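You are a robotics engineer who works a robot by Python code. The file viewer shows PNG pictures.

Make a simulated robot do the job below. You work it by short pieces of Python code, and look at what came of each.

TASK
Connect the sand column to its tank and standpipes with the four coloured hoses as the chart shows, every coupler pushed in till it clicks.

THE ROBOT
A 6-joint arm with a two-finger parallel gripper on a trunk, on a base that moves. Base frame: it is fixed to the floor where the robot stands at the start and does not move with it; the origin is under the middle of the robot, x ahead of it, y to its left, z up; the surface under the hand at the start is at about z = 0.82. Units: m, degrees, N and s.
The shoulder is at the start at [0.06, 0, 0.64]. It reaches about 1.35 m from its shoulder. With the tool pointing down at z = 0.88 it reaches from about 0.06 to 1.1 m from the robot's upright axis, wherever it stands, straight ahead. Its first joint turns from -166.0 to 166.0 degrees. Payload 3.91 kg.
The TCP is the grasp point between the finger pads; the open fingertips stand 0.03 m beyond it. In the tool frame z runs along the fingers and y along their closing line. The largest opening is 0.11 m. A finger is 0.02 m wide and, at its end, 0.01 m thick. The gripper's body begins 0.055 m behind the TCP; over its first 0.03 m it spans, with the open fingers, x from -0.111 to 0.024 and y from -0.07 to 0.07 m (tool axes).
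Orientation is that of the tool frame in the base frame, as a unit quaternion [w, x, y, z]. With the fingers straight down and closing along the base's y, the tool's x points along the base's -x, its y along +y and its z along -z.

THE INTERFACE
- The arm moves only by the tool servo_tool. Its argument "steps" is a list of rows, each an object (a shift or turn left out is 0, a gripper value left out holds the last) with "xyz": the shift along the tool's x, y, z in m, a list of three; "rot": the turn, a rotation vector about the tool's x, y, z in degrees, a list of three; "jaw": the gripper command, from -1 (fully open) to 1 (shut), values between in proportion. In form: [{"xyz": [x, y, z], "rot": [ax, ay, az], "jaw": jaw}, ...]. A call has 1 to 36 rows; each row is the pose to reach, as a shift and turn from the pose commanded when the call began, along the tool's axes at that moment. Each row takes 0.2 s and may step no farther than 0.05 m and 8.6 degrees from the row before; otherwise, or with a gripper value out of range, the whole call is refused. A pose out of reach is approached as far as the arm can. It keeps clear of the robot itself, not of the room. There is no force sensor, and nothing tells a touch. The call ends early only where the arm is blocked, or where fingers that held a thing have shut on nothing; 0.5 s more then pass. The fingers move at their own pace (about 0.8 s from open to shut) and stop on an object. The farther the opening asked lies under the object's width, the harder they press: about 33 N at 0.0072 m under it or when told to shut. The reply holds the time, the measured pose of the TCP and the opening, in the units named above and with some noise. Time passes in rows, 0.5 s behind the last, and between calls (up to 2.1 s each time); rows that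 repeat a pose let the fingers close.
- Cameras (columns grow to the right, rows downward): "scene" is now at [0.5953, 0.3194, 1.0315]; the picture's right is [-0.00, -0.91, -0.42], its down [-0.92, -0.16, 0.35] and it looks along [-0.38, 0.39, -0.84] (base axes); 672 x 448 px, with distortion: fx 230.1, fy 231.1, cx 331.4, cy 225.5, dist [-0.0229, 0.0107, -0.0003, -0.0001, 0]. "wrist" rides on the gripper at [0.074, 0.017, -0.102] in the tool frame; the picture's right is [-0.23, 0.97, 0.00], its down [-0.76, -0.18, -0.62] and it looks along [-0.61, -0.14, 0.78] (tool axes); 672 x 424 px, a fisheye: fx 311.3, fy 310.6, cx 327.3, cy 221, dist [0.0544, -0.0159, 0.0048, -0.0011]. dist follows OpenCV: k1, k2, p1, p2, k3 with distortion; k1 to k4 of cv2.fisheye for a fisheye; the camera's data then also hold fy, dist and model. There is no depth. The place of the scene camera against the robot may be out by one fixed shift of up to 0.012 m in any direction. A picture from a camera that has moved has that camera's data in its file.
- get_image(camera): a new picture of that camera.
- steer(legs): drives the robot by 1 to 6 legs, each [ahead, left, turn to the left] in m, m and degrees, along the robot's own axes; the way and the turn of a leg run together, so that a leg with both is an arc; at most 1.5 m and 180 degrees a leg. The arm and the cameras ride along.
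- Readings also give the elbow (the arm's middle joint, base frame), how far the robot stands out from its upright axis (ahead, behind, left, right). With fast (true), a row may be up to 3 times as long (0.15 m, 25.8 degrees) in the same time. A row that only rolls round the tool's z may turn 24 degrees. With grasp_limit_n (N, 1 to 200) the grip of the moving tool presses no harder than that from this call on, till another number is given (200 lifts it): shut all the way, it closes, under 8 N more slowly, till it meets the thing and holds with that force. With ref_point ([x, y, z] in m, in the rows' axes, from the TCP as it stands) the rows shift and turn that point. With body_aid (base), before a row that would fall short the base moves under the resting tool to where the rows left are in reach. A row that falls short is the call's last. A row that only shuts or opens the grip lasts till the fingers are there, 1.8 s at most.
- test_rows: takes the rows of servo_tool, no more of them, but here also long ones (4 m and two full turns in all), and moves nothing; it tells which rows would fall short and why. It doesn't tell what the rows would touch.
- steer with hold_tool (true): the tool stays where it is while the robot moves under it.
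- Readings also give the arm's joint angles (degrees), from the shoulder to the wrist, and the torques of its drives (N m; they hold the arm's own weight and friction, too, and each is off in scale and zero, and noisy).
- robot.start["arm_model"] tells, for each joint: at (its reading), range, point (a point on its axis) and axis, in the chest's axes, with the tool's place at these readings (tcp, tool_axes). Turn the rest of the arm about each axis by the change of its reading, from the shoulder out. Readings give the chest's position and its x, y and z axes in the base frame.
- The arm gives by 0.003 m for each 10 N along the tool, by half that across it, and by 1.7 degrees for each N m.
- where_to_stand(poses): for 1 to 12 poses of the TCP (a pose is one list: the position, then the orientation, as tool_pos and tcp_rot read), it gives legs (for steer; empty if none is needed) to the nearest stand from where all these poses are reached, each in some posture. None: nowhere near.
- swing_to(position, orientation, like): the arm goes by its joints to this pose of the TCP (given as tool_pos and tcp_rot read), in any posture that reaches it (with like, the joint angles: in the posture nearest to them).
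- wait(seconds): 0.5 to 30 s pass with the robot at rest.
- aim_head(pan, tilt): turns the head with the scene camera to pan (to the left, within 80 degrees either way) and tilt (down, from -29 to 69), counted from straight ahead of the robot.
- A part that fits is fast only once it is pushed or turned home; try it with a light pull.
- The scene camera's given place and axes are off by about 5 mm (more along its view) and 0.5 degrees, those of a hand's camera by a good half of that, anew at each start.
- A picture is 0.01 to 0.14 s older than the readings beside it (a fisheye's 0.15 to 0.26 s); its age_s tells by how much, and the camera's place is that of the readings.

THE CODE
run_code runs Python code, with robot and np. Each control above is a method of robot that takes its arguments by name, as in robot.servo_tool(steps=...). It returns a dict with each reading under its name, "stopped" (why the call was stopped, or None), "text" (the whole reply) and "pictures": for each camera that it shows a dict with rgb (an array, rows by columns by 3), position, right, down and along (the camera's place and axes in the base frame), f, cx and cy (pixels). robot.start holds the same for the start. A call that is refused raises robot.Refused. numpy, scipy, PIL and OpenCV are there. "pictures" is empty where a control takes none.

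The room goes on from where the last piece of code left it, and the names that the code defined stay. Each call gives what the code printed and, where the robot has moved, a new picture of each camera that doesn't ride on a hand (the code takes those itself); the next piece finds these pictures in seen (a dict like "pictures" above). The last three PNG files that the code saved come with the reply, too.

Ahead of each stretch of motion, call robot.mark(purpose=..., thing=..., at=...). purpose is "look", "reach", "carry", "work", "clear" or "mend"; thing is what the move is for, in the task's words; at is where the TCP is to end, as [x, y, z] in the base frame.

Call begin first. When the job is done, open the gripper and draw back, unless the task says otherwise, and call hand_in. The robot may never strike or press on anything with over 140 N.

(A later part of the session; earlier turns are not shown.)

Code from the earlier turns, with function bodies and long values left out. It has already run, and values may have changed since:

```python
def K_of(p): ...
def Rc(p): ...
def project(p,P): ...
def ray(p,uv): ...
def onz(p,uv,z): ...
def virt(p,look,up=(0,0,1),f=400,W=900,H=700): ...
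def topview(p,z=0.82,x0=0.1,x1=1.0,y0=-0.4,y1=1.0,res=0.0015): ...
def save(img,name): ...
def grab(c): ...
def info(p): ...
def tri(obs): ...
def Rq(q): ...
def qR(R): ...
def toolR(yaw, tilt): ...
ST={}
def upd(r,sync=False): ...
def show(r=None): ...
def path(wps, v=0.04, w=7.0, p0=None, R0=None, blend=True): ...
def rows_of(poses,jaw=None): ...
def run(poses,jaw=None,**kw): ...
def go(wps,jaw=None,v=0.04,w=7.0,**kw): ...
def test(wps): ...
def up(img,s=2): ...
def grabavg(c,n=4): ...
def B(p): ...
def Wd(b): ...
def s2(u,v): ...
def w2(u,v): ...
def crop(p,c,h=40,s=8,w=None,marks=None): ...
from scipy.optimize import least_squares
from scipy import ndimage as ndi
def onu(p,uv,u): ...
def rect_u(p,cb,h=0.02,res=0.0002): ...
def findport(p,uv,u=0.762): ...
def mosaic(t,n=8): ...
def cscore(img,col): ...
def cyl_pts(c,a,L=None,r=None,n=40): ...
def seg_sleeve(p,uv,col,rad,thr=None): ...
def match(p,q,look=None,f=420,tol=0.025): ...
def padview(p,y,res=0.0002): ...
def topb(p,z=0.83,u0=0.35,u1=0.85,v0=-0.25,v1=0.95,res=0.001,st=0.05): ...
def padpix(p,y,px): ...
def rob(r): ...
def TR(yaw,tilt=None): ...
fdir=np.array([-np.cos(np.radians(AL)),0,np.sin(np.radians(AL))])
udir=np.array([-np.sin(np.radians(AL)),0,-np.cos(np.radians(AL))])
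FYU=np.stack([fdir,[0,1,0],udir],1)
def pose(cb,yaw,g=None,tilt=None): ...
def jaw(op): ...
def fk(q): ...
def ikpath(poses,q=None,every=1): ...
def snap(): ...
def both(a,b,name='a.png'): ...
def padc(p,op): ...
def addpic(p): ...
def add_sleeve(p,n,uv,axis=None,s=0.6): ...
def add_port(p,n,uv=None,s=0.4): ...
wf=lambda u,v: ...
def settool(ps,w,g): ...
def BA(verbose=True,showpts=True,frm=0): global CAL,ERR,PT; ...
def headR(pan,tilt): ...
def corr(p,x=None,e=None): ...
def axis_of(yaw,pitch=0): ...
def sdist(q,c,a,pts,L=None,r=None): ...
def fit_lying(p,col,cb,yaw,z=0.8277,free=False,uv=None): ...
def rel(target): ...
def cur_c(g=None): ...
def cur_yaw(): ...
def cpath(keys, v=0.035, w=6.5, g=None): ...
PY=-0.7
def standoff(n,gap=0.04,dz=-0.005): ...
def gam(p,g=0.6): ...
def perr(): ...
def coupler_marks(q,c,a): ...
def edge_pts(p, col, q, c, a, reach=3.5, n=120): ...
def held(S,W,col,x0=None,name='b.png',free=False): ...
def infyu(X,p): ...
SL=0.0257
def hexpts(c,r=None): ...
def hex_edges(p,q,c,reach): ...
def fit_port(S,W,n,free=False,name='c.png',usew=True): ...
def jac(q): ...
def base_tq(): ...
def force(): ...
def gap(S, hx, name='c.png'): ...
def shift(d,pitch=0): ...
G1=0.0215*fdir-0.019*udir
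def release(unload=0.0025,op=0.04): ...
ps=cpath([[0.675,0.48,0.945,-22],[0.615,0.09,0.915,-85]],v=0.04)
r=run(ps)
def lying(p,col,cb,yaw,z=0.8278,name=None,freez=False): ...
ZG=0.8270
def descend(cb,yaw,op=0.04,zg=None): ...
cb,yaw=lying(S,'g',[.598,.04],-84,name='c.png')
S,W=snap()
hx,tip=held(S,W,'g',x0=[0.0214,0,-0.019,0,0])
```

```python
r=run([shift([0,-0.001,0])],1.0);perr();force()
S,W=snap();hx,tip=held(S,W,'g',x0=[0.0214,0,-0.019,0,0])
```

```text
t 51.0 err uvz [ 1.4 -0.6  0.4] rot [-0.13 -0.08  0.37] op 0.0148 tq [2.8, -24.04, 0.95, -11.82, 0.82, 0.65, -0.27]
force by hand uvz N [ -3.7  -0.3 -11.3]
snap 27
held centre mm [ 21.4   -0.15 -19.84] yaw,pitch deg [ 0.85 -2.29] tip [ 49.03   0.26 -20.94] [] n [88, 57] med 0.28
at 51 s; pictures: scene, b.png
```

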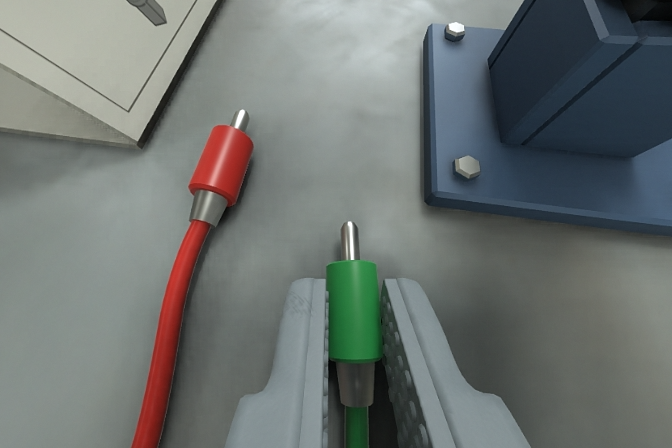

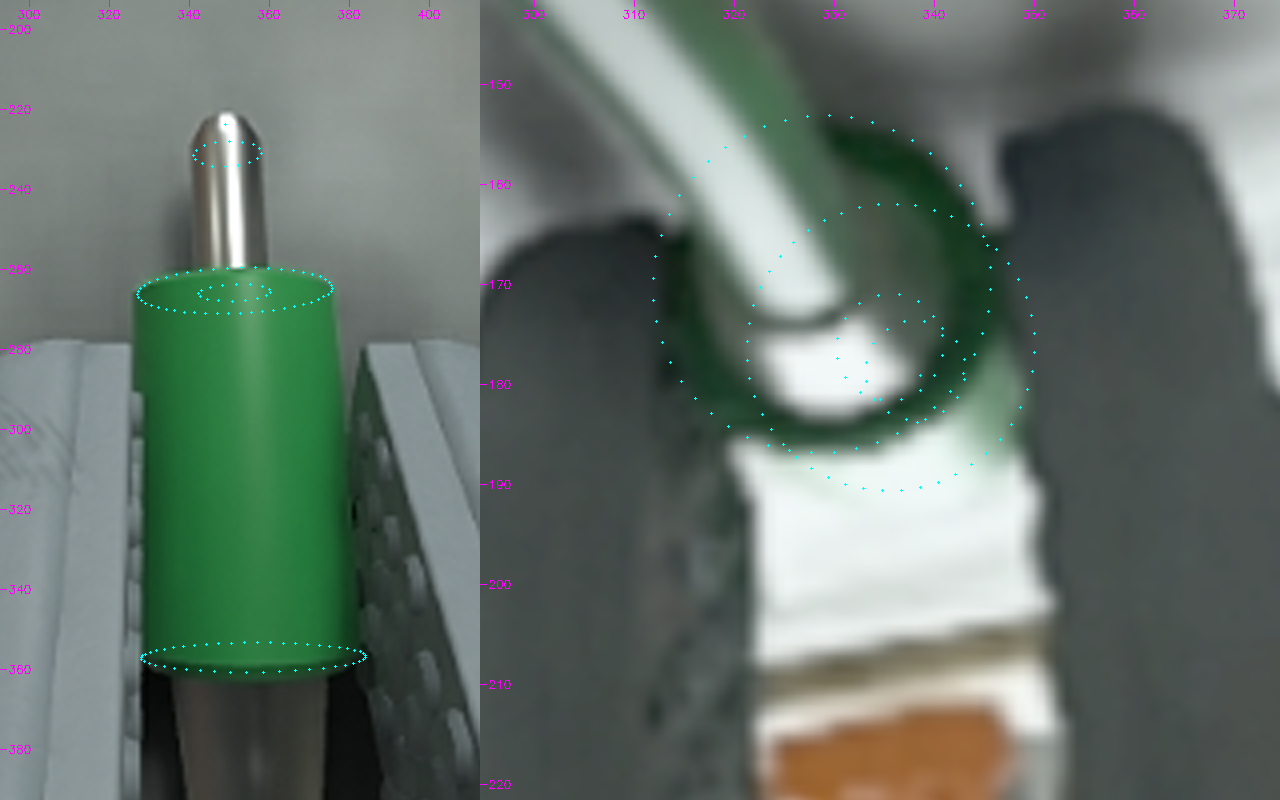

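```python
def lift_carry(keys,w=5.0,v=0.03):
    c=cur_c();y=cur_yaw();ps=[pose(c+[0,0,d],y,G1) for d in(0.003,0.009,0.017)]
    keep=(ST['cp'],ST['cR']);ST['cp'],ST['cR']=ps[-1]
    ps+=cpath(keys,v=v,w=w);ST['cp'],ST['cR']=keep
    return ps
def standoff(n,gap=0.025,dz=0.0008,dv=0.0008): b=B(PT[n]);return [b[0]-0.0277-gap,b[1]+dv,b[2]+dz,PY]
ps=lift_carry([[0.61,0.065,0.872,-68],standoff('C')]);ikpath(ps,every=4)
robot.mark(purpose='carry',thing='green hose coupler to standpipe C',at=ps[-1][0].tolist())
r=run(ps);perr()
S,W=snap();both(S,W);hx,tip=held(S,W,'g',x0=[0.0214,0,-0.019,0,0]);o=fit_port(S,W,'C');print((o-tip-[0,0,0.0004])*1e3)
```

```text
0 [ 16.   5. 117. -61.  54. 103.] tcp [0.594 0.063 0.849] wrist [0.57 0.22 0.98] elbow [0.1  0.35 1.23]
4 [ 16.   2. 116. -60.  51.  97.] tcp [0.596 0.072 0.876] wrist [0.56 0.23 1.01] elbow [0.08 0.36 1.23]
8 [ 16.  -2. 119. -59.  37.  83.] tcp [0.61  0.096 0.893] wrist [0.53 0.23 1.02] elbow [0.04 0.37 1.23]
12 [ 18.  -3. 120. -48.  22.  59.] tcp [0.629 0.113 0.896] wrist [0.51 0.21 1.03] elbow [0.03 0.37 1.23]
16 [ 22.  -2. 119.   4.  13.  -4.] tcp [0.656 0.126 0.898] wrist [0.51 0.18 1.03] elbow [0.04 0.37 1.23]
20 [ 25.   1. 115.  48.  23. -60.] tcp [0.689 0.133 0.898] wrist [0.53 0.14 1.03] elbow [0.07 0.35 1.23]
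21 [ 25.   2. 114.  50.  24. -63.] tcp [0.692 0.133 0.898] wrist [0.54 0.14 1.03] elbow [0.07 0.35 1.23]
t 56.0 err uvz [ 1.5 -1.1 -1.4] rot [ 0.18 -0.35  0.08] op 0.0148 tq [1.7, -27.38, 1.44, -20.03, 0.72, -0.31, -0.27]
snap 28
held centre mm [ 21.15   0.   -19.08] yaw,pitch deg [0.01 0.34] tip [ 48.8    0.01 -18.92] [] n [117, 93] med 0.29
ring C [0.7664 0.1334 0.8813] in hand [ 72.43   2.   -16.16] [] [60, 16] 0.13
[23.6391  1.9939  2.3602]
at 56 s; pictures: scene, a.png, b.png, c.png
```

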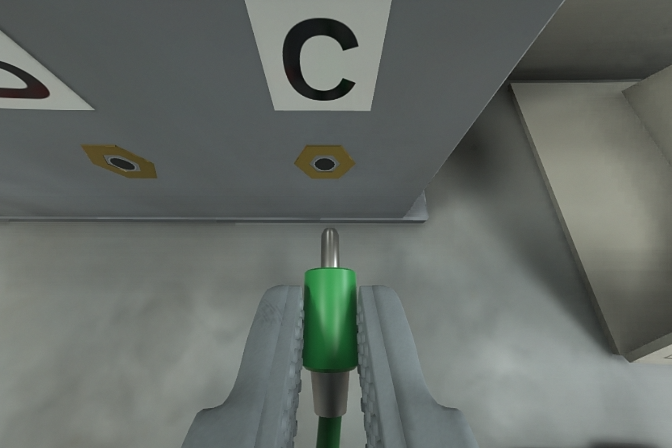

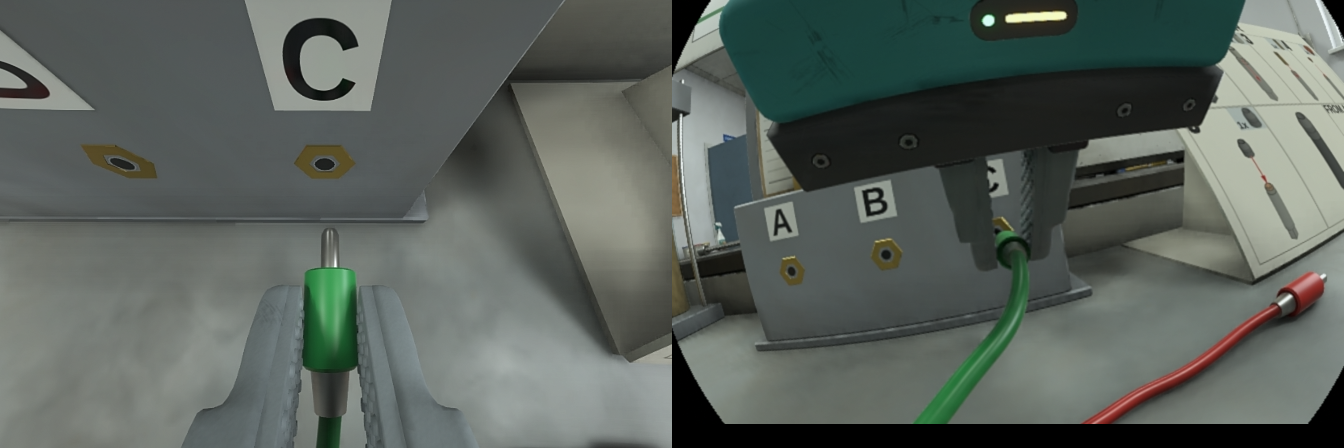

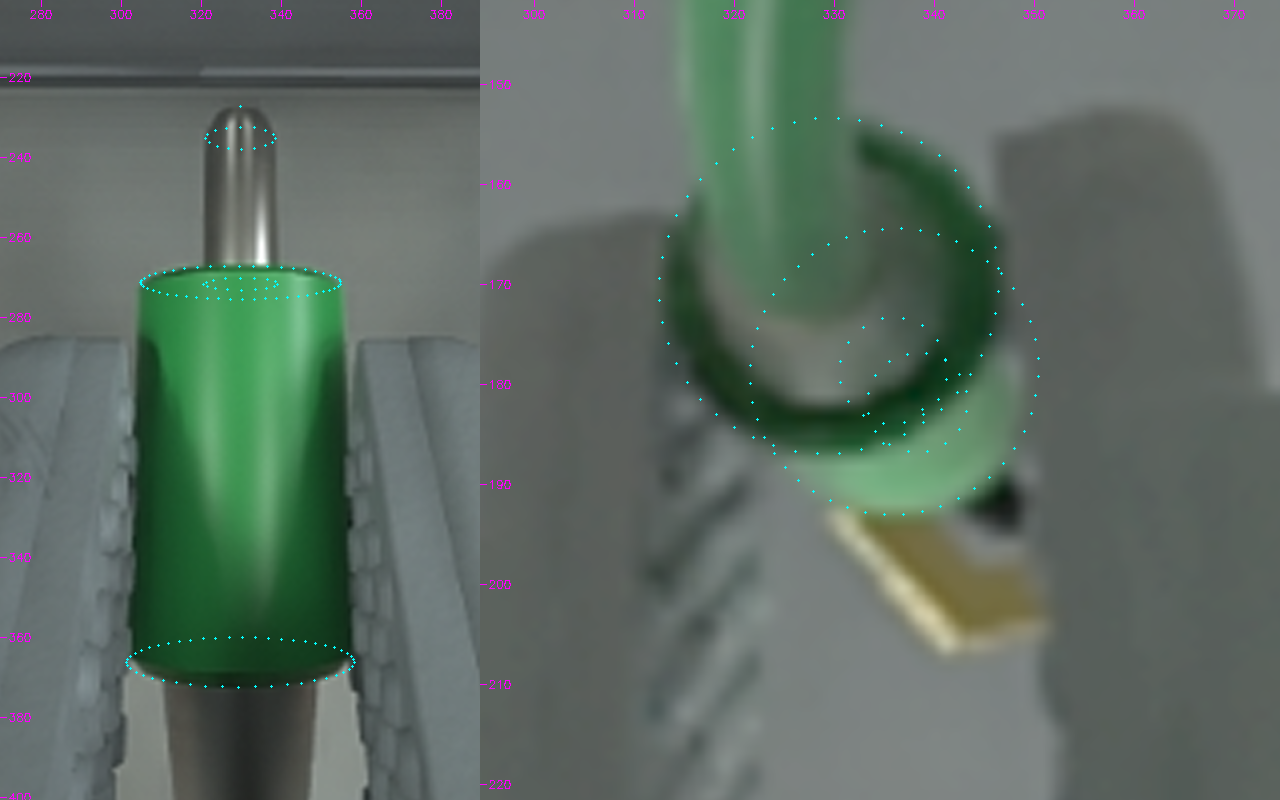

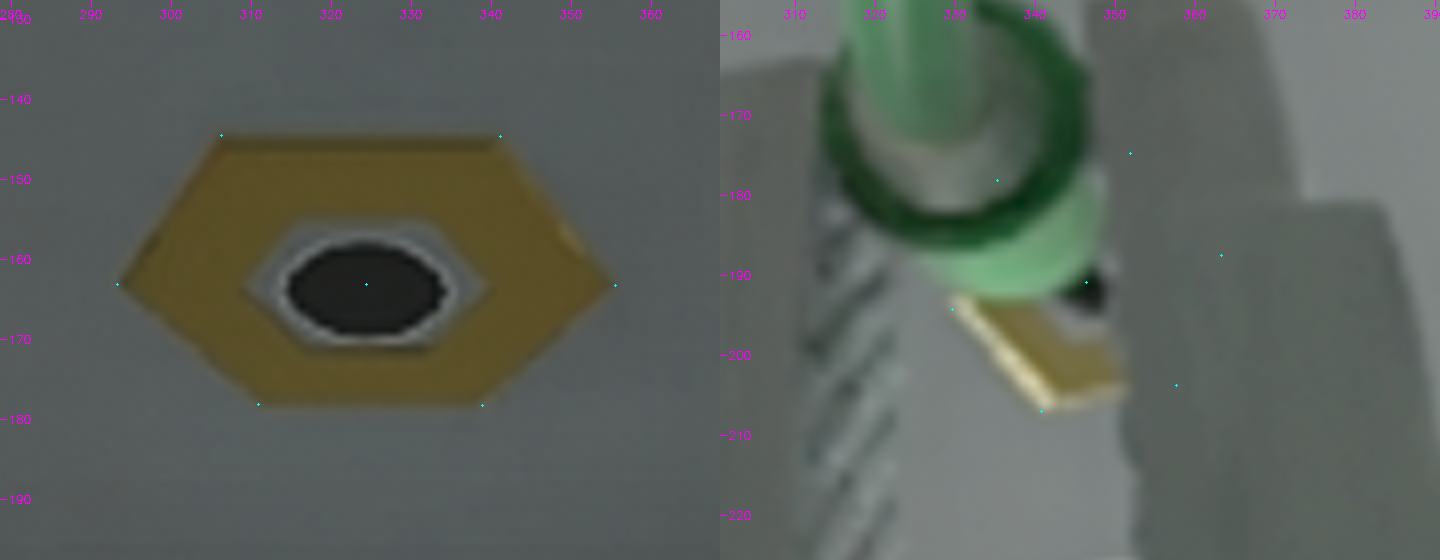

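```python
def measure(n,col,x0=None,pics=True):
    global S,W,hx,tip
    S,W=snap();hx,tip=held(S,W,col,x0=hx if x0 is None else x0,name='b.png' if pics else None);o=fit_port(S,W,n,name='c.png' if pics else None)
    d=o-tip-[0,0,0.0004];print('hole - tip mm',(d*1e3).round(2));return d
def approach(d,short=0.002):
    f=d[0]-short
    r=run([shift([f*a,d[1]*b,d[2]*b]) for a,b in ([(0.25,0.5),(0.62,1),(0.88,1),(1,1)] if f>0.006 else [(0.5,1),(1,1)])]);perr()
robot.mark(purpose='work',thing='push green coupler into C',at=shift([0.0385,0.002,0.0024])[0].tolist())
approach(o-tip-[0,0,0.0001]);d=measure('C','g')
```

```text
t 57.2 err uvz [ 0.5 -0.3 -0.9] rot [ 0.18 -0.35  0.08] op 0.0148 tq [1.7, -29.33, 0.85, -20.44, 0.65, -0.39, -0.32]
snap 29
held centre mm [ 21.12  -0.01 -19.07] yaw,pitch deg [-0.08  0.34] tip [ 48.77  -0.05 -18.91] [] n [115, 95] med 0.27
ring C [0.7663 0.134  0.8815] in hand [ 51.62  -0.04 -18.92] [] [59, 21] 0.16
hole - tip mm [ 2.85  0.01 -0.41]
at 57 s; pictures: scene, b.png, c.png
```

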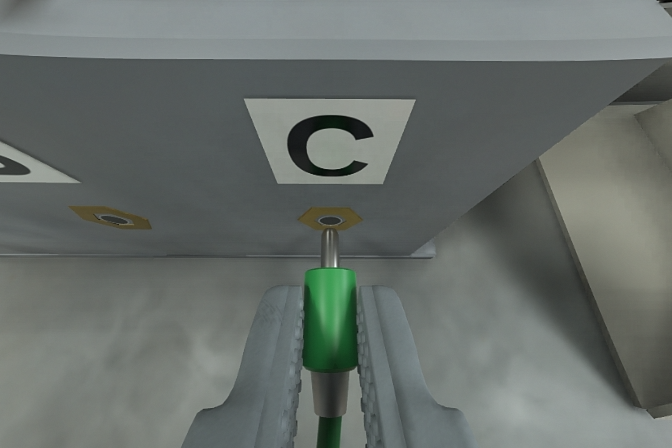

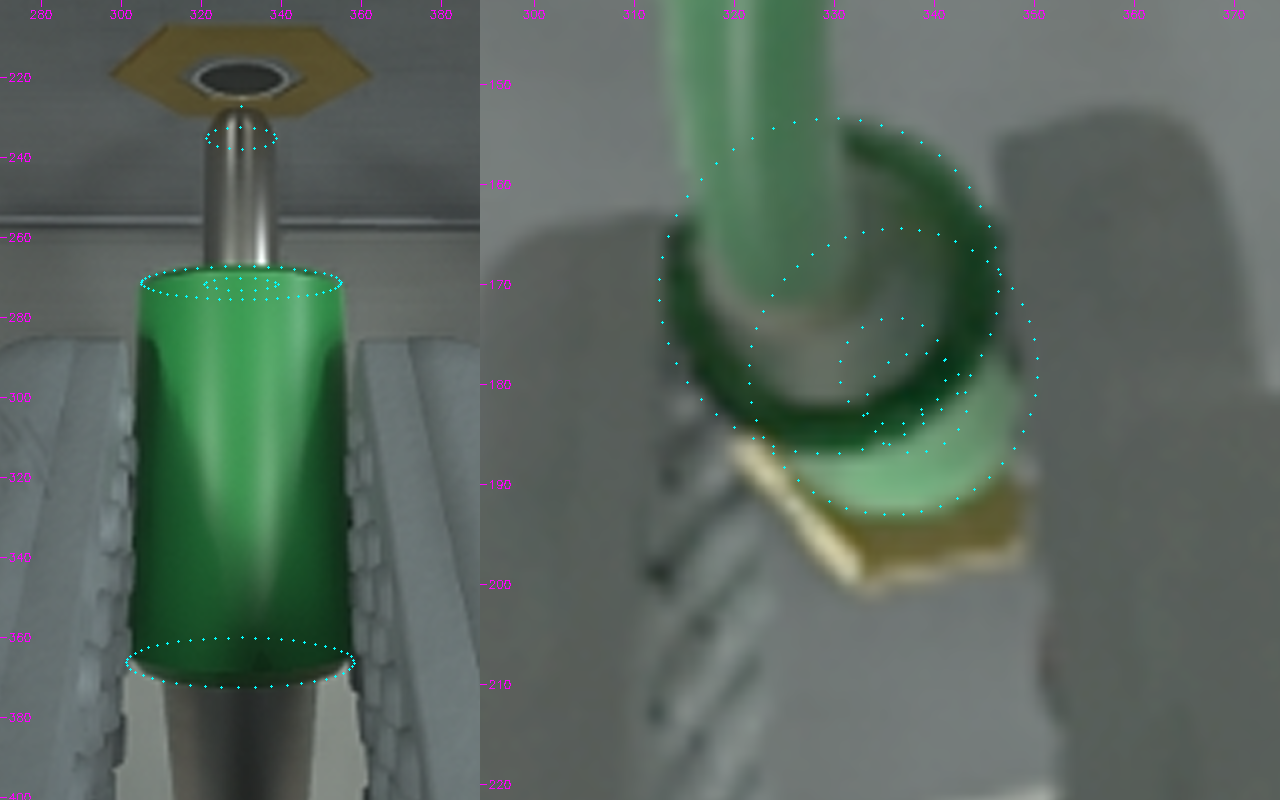

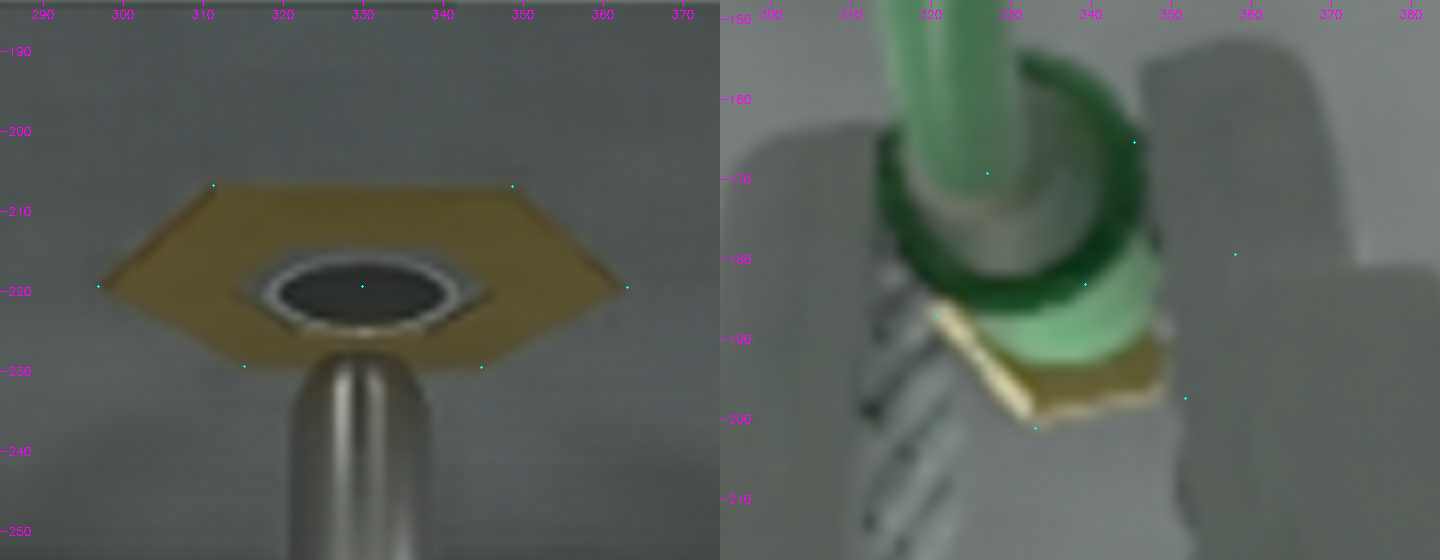

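```python
def push(d,col,extra=0.0225):
    global S,W,hx,tip
    base_tq();T=d[0]+extra;ps=[]
    for f in [min(0.0015,d[0]*0.6)]+list(np.linspace(d[0]+0.002,T,7)):
        e=max(0,f-d[0]-0.011);ps.append(shift([f,d[1],d[2]-0.1*e],e*45))
    r=run(ps);perr();F=force()
    S,W=snap();hx,tip=held(S,W,col,x0=hx,name=None);return gap(S,hx,'a.png'),F[0]
def pull(col):
    global S,W,hx,tip
    r=run([shift([f,0,-0.1*f],f*45) for f in(-0.004,-0.008,-0.011)]);perr();F=force()
    S,W=snap();hx,tip=held(S,W,col,x0=hx,name=None);return gap(S,hx,'b.png'),F[0]
g,F=push(d,'g')
if g<0.6: pull('g')
```

```text
t 59.0 err uvz [-6.2 -0.7 -0.4] rot [0.44 0.59 0.3 ] op 0.0148 tq [-1.29, -24.32, 1.42, -27.14, 1.82, -3.05, -0.52]
force by hand uvz N [25.5 -4.4 -1.7]
snap 30
held centre mm [ 21.1   -0.02 -19.08] yaw,pitch deg [-0.15  0.19] tip [ 48.75  -0.09 -18.99] [] n [98, 95] med 0.3
gap mm [0.35 8.35]
at 59 s; pictures: scene, a.png
```

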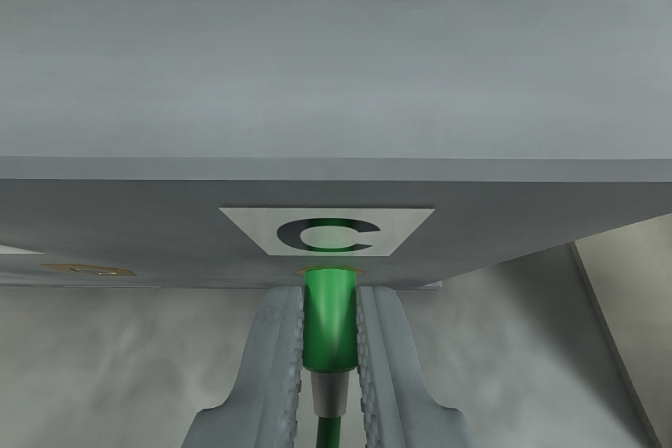

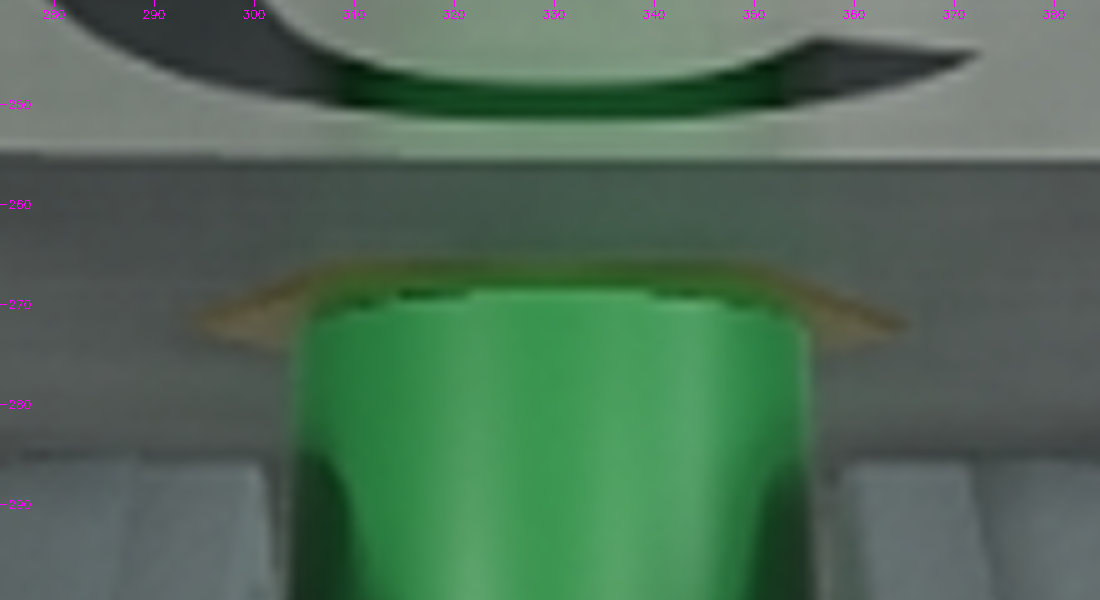

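```python
def gap(S,hx,name='c.png'):
    q=corr(S);fs=np.arange(0.028,0.055,0.00005);o=[]
    for sy in(1,-1):
        P=np.array([[f,hx[1]+sy*0.0098,hx[2]+hx[4]*0.013] for f in fs])@FYU.T@S['tR'].T+S['tp'];uv=project(q,P)
        pr=np.stack([ndi.map_coordinates(S['rgb'][...,j].astype(float),[uv[:,1],uv[:,0]],order=1) for j in range(3)],-1)
        y=ndi.gaussian_filter1d((pr[:,0]-pr[:,2])/(pr[:,0]+30),8);o.append(fs[y.argmax()])
    g=(np.array(o)-hx[0]-SL/2)*1e3;print('gap mm',g.round(2))
    if name: save(crop(S,(330,270),30,10,55),name)
    return g.mean()
gap(S,hx,None);pull('g')
```

```text
gap mm [0.25 0.1 ]
t 59.9 err uvz [ 4.2 -0.5 -1.3] rot [ 0.26 -0.71  0.02] op 0.0148 tq [2.29, -30.7, 0.64, -16.75, -0.24, 0.21, -0.1]
force by hand uvz N [-6.8 -0.1 -2.9]
snap 31
held centre mm [ 21.1   -0.04 -19.06] yaw,pitch deg [-0.07  0.37] tip [ 48.75  -0.07 -18.88] [] n [99, 97] med 0.28
gap mm [0.3 0.2]
at 60 s; pictures: scene, b.png
```

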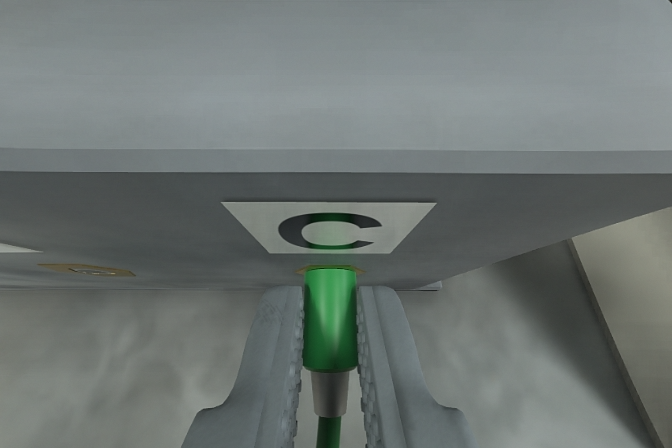

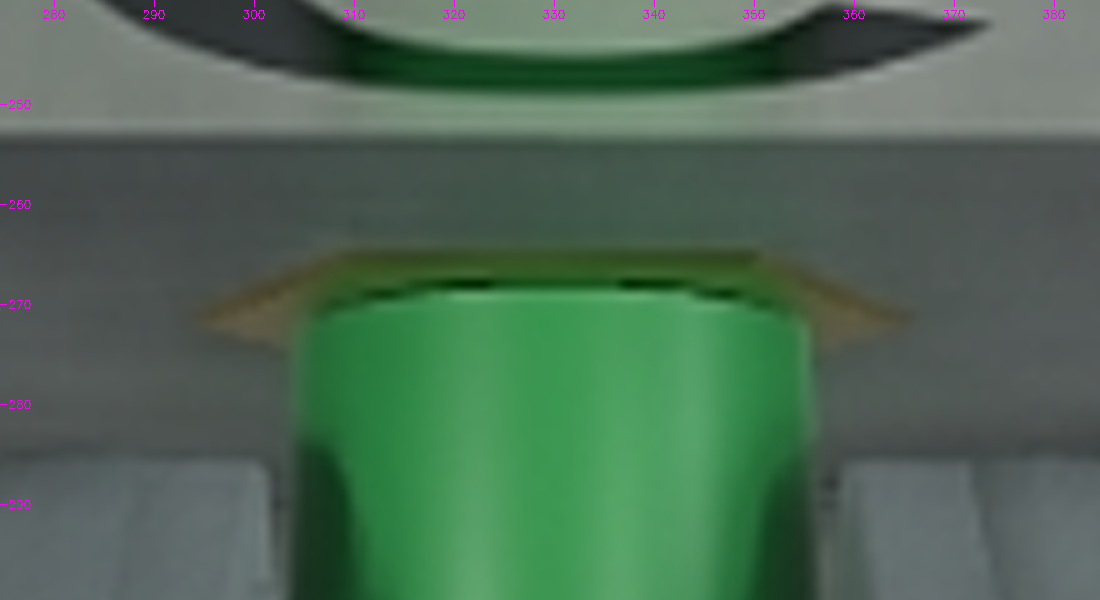

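```python
def leave(thing):
    ps=[shift([0.003,0,0]),shift([0.003,0,0]),shift([0.0,0,0.003]),shift([-0.012,0,0.014]),shift([-0.03,0,0.028])]
    robot.mark(purpose='clear',thing=thing,at=ps[-1][0].tolist());return run(ps,jaw(0.04))
leave('green coupler in C');S,W=snap();both(S,W,'a.png')
ps=cpath([[0.66,0.19,0.93,14],[0.4816,0.478,0.878,87]],v=0.04);ikpath(ps,every=4)
robot.mark(purpose='reach',thing='yellow hose, left coupler',at=pose([0.4816,0.4843,ZG],87,G1)[0].tolist())
r=run(ps);perr()
S,W=snap();both(S,W,'b.png');cb,yaw=lying(S,'y',[.4816,.4843],87,name='c.png')
```

```text
snap 32
0 [ 25.   0. 112.  46.  28. -60.] tcp [0.688 0.143 0.933] wrist [0.53 0.14 1.06] elbow [0.06 0.36 1.23]
4 [ 26.  -7. 118.  54.  47. -82.] tcp [0.606 0.223 0.949] wrist [0.46 0.16 1.08] elbow [-0.01  0.39  1.23]
8 [ 24. -10. 122.  55.  64. -97.] tcp [0.54  0.31  0.943] wrist [0.44 0.19 1.07] elbow [-0.04  0.4   1.23]
12 [  16.  -11.  124.   52.   75. -108.] tcp [0.495 0.403 0.921] wrist [0.45 0.25 1.05] elbow [-0.05  0.4   1.23]
15 [  10.   -9.  125.   51.   78. -115.] tcp [0.48  0.457 0.897] wrist [0.47 0.3  1.03] elbow [-0.03  0.38  1.23]
t 65.2 err uvz [ 1.  -0.6 -1. ] rot [-0.13 -0.27 -0.1 ] op 0.0406 tq [0.79, -14.27, 0.47, -18.87, 1.34, 0.72, -0.26]
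snap 33
lying y [0.4823 0.4826 0.8278] yaw,pitch [85.3  0. ] 120 0.1 in hand [ 26.8   1.  -68.1]
at 65 s; pictures: scene, a.png, b.png, c.png
```

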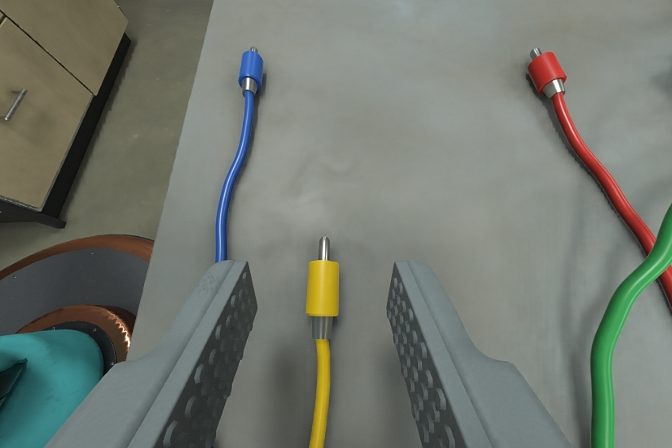

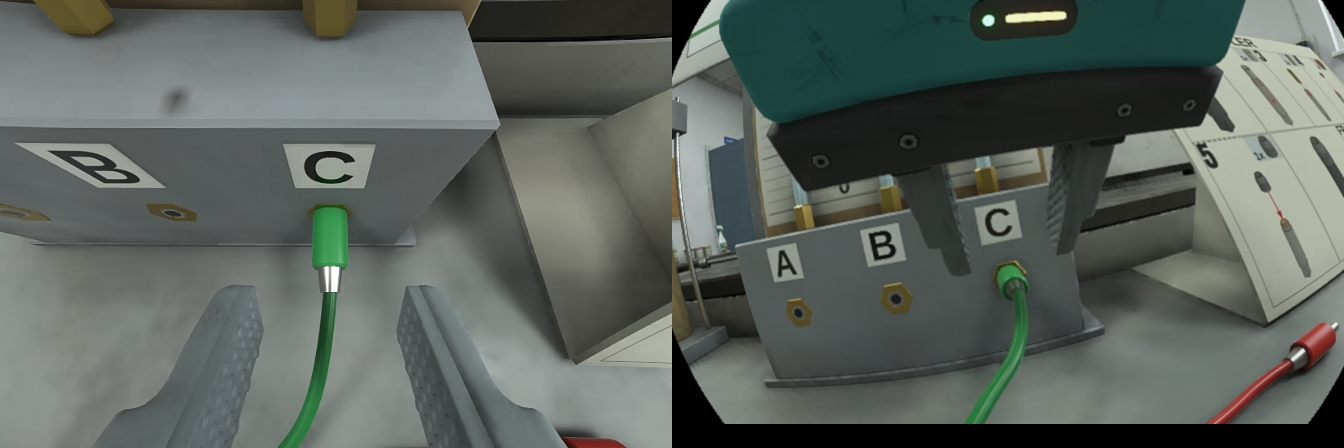

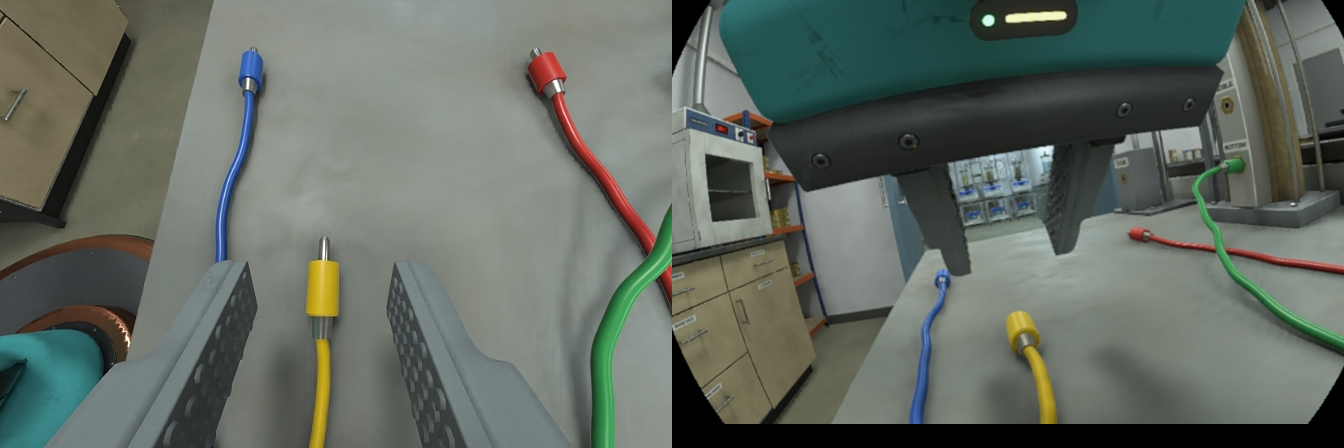

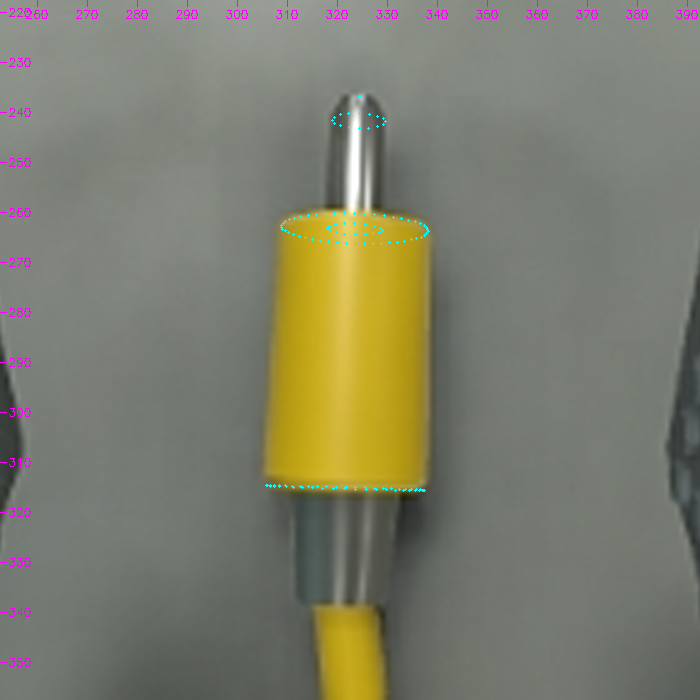

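```python
X0=[0.0214,0,-0.019,0,0]
def grasp(cb,yaw,col,op=0.04,zg=None):
    global S,W,hx,tip
    c=B(ST['cp']+Wd(cb)-S['tp']);c=0.7*c+0.3*(cb-[0.0007,-0.0005,0])
    base_tq();descend(c,yaw,op,zg);F=force()
    r=run([shift([0,0,0])],1.0);perr();force()
    S,W=snap();both(S,W);hx,tip=held(S,W,col,x0=X0)
grasp(cb,yaw,'y')
```

```text
t 66.6 err uvz [0.8 0.4 0.7] rot [ 0.12 -0.15  0.02] op 0.0406 tq [2.46, -13.52, 1.08, -15.45, 0.42, 0.3, -0.42]
force by hand uvz N [-0.6 -1.9 -4.8]
t 67.2 err uvz [ 1.6 -1.1  0.4] rot [0.31 0.03 0.14] op 0.0144 tq [1.4, -12.8, 1.2, -14.63, 0.24, 0.1, -0.34]
force by hand uvz N [-0.1 -0.2 -7.4]
snap 34
held centre mm [ 21.56   0.09 -18.13] yaw,pitch deg [-1.75  0.72] tip [ 49.2   -0.75 -17.78] [] n [105, 96] med 0.29
at 67 s; pictures: scene, a.png, b.png
```

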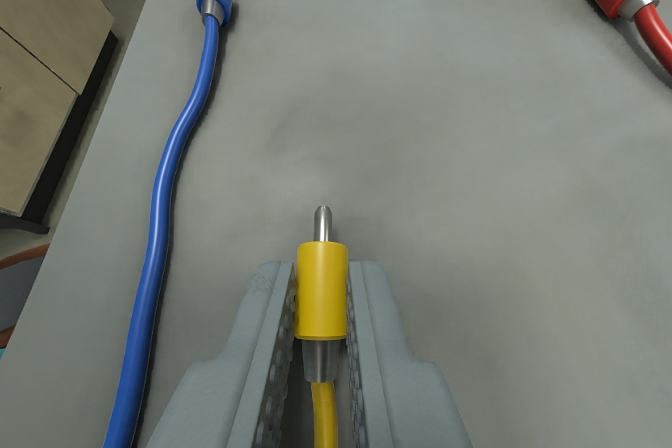

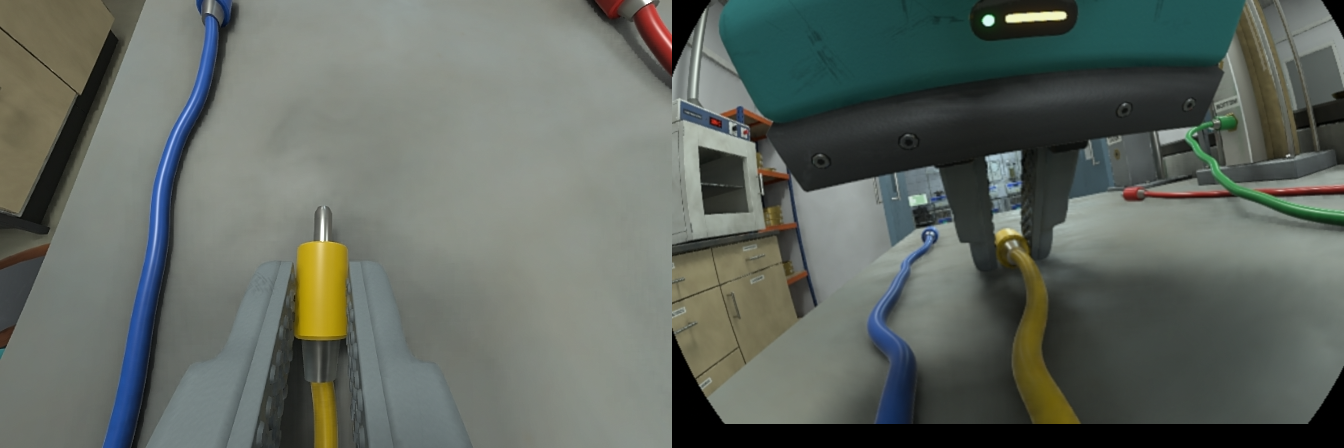

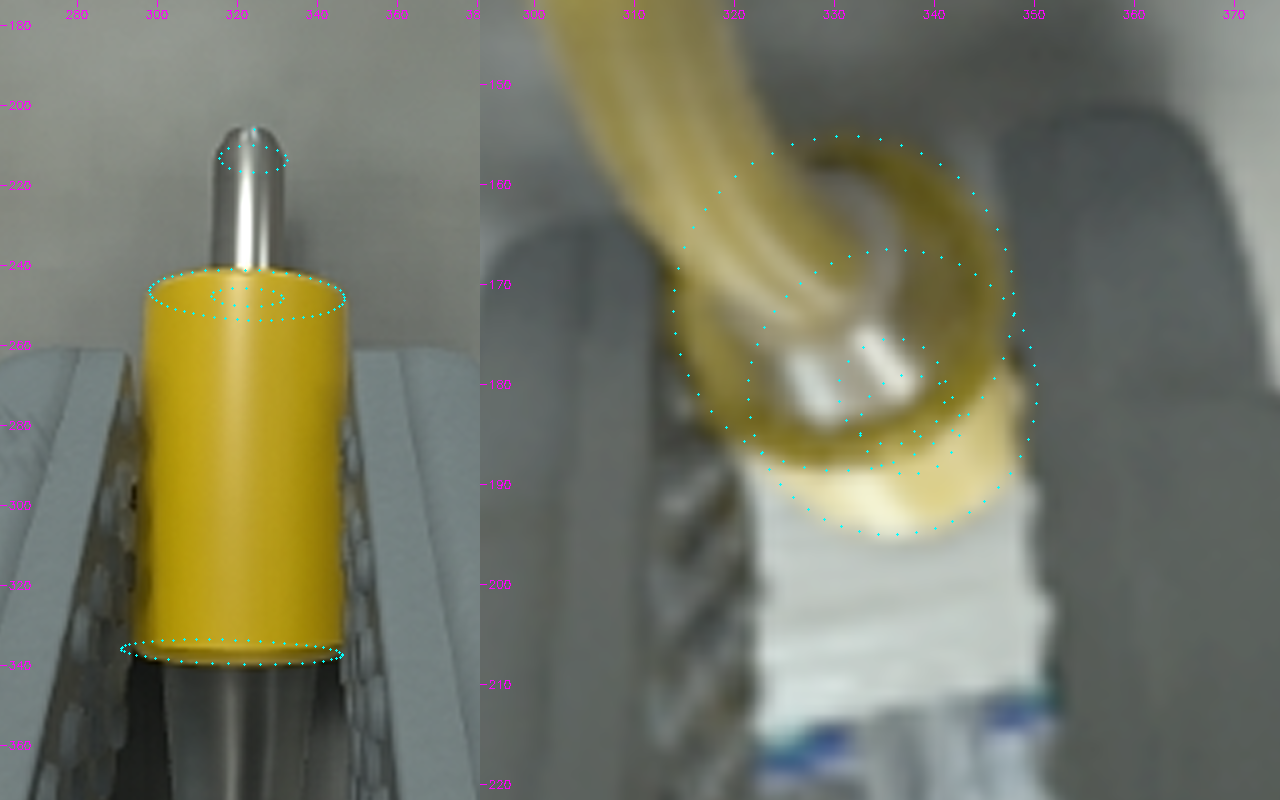

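```python
def standoff(n,gap=0.022,dz=0.002,dv=0.0012): b=B(PT[n]);return [b[0]-0.0277-gap,b[1]+dv,b[2]+dz-(tip[2]+0.019),PY]
ps=lift_carry([[0.50,0.52,0.90,72],[0.60,0.565,0.955,28],standoff('MID')]);ikpath(ps,every=4)
robot.mark(purpose='carry',thing='yellow hose coupler to MIDDLE',at=ps[-1][0].tolist())
r=run(ps);perr()
d=measure('MID','y');both(S,W)
```

```text
0 [   9.   -7.  129.   53.   73. -118.] tcp [0.48  0.462 0.849] wrist [0.47 0.31 0.98] elbow [-0.01  0.38  1.23]
4 [   7.  -10.  127.   54.   70. -109.] tcp [0.485 0.481 0.892] wrist [0.46 0.33 1.02] elbow [-0.05  0.39  1.23]
8 [ -1. -15. 126.  55.  53. -87.] tcp [0.511 0.52  0.942] wrist [0.43 0.38 1.07] elbow [-0.1   0.38  1.22]
12 [ -9. -15. 123.  44.  35. -59.] tcp [0.55  0.545 0.967] wrist [0.43 0.44 1.1 ] elbow [-0.1   0.36  1.22]
16 [-16. -11. 119.   8.  23. -11.] tcp [0.607 0.56  0.976] wrist [0.46 0.51 1.11] elbow [-0.06  0.36  1.23]
20 [-20.  -3. 110. -32.  27.  41.] tcp [0.691 0.569 0.98 ] wrist [0.53 0.57 1.11] elbow [0.03 0.39 1.23]
21 [-20.  -1. 109. -34.  29.  45.] tcp [0.701 0.57  0.98 ] wrist [0.54 0.57 1.11] elbow [0.04 0.39 1.23]
t 73.2 err uvz [-0.1 -2.6  0.1] rot [ 0.28 -0.37  0.13] op 0.0141 tq [1.08, -24.06, 0.94, -21.12, -0.25, -0.77, -0.2]
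snap 35
held centre mm [ 21.52   0.06 -18.46] yaw,pitch deg [-0.58 -0.88] tip [ 49.17  -0.22 -18.89] [] n [112, 71] med 0.31
ring MID [0.772  0.5674 0.9609] in hand [ 70.61   0.55 -19.26] [] [49, 15] 0.14
hole - tip mm [21.44  0.76 -0.77]
at 73 s; pictures: scene, b.png, c.png, a.png
```

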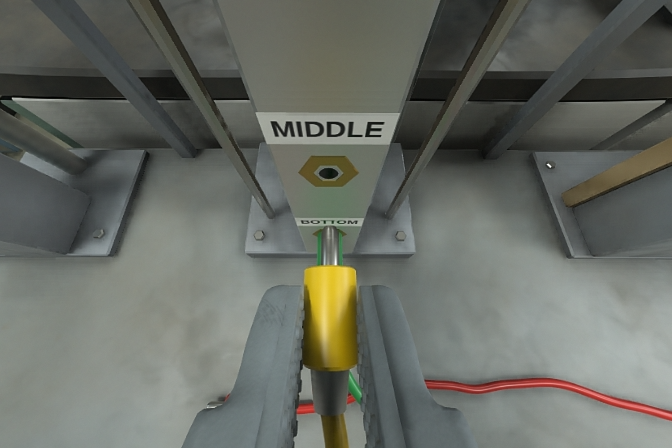

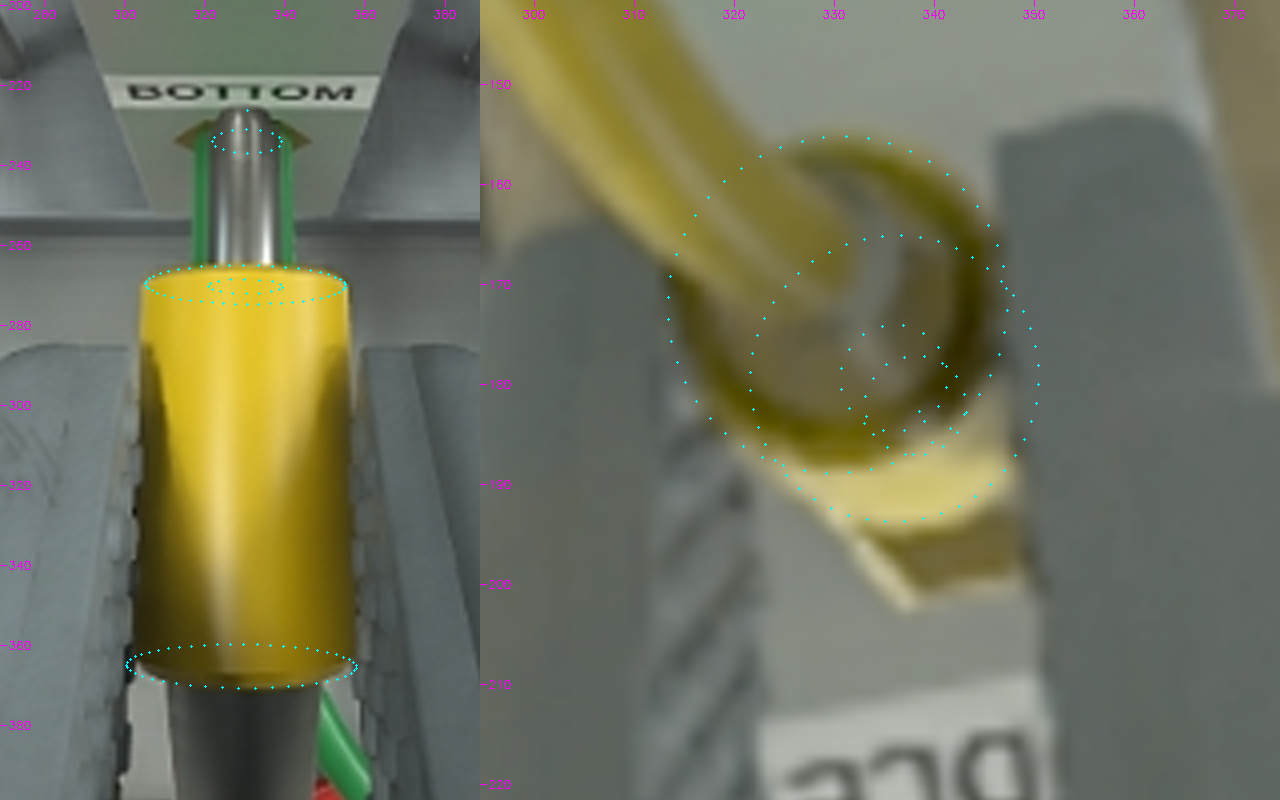

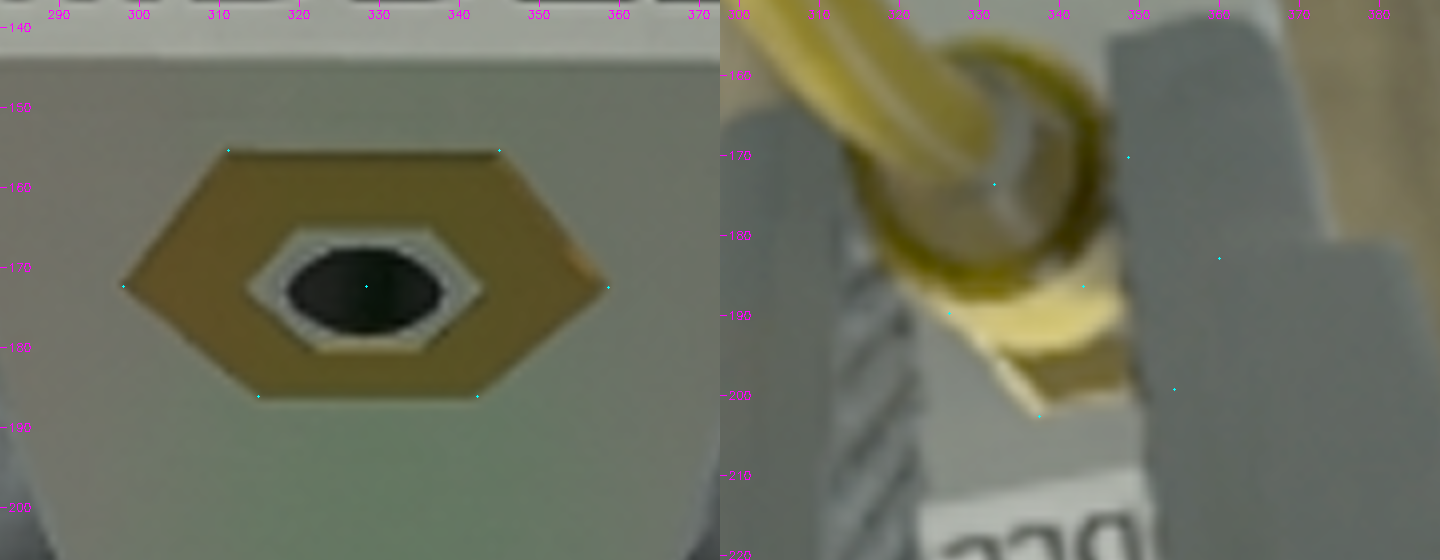

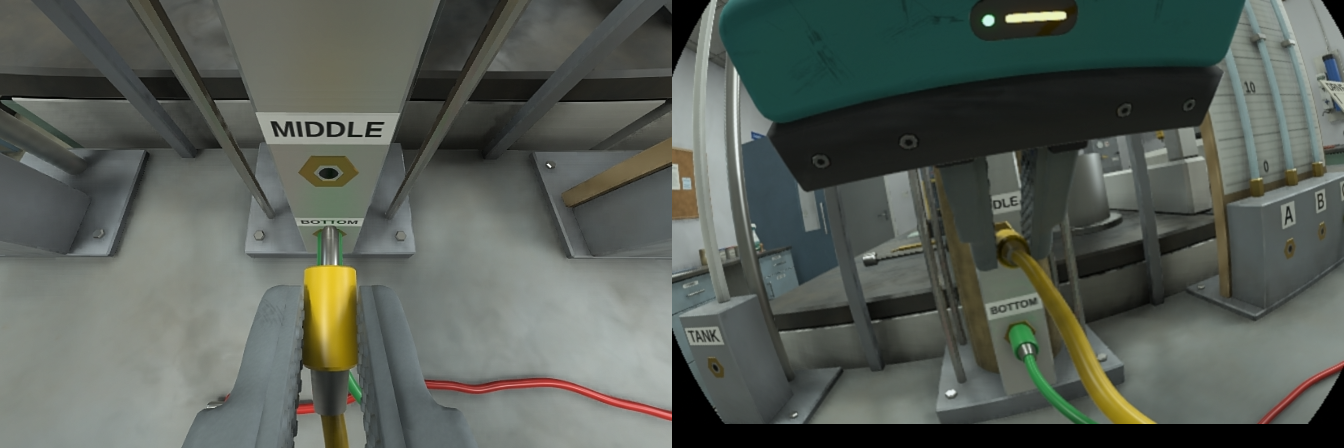

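```python
def insert(n,col,d,thing):
    robot.mark(purpose='work',thing=thing,at=shift([d[0]+0.0148,d[1],d[2]])[0].tolist())
    approach(d+[0,0,0.0003]);d=measure(n,col)
    if np.hypot(d[1],d[2])>0.0013 or not 0.0005<d[0]<0.005: print('not aligned');return d
    g,F=push(d,col)
    if g<0.6 and F>17: pull(col)
    else: print('not home?')
    return d
d=insert('MID','y',d,'push yellow coupler into MIDDLE')
```

```text
t 74.5 err uvz [ 0.3 -0.7 -0.7] rot [ 0.28 -0.37  0.13] op 0.0141 tq [2.31, -26.27, 1.22, -20.91, -0.16, -0.6, -0.3]
snap 36
held centre mm [ 21.45   0.08 -18.48] yaw,pitch deg [-0.88 -1.6 ] tip [ 49.08  -0.35 -19.25] [] n [108, 62] med 0.27
ring MID [0.7728 0.5686 0.9611] in hand [ 51.44  -0.86 -17.61] [] [56, 19] 0.13
hole - tip mm [ 2.35 -0.51  1.24]
not aligned
at 74 s; pictures: scene, b.png, c.png
```

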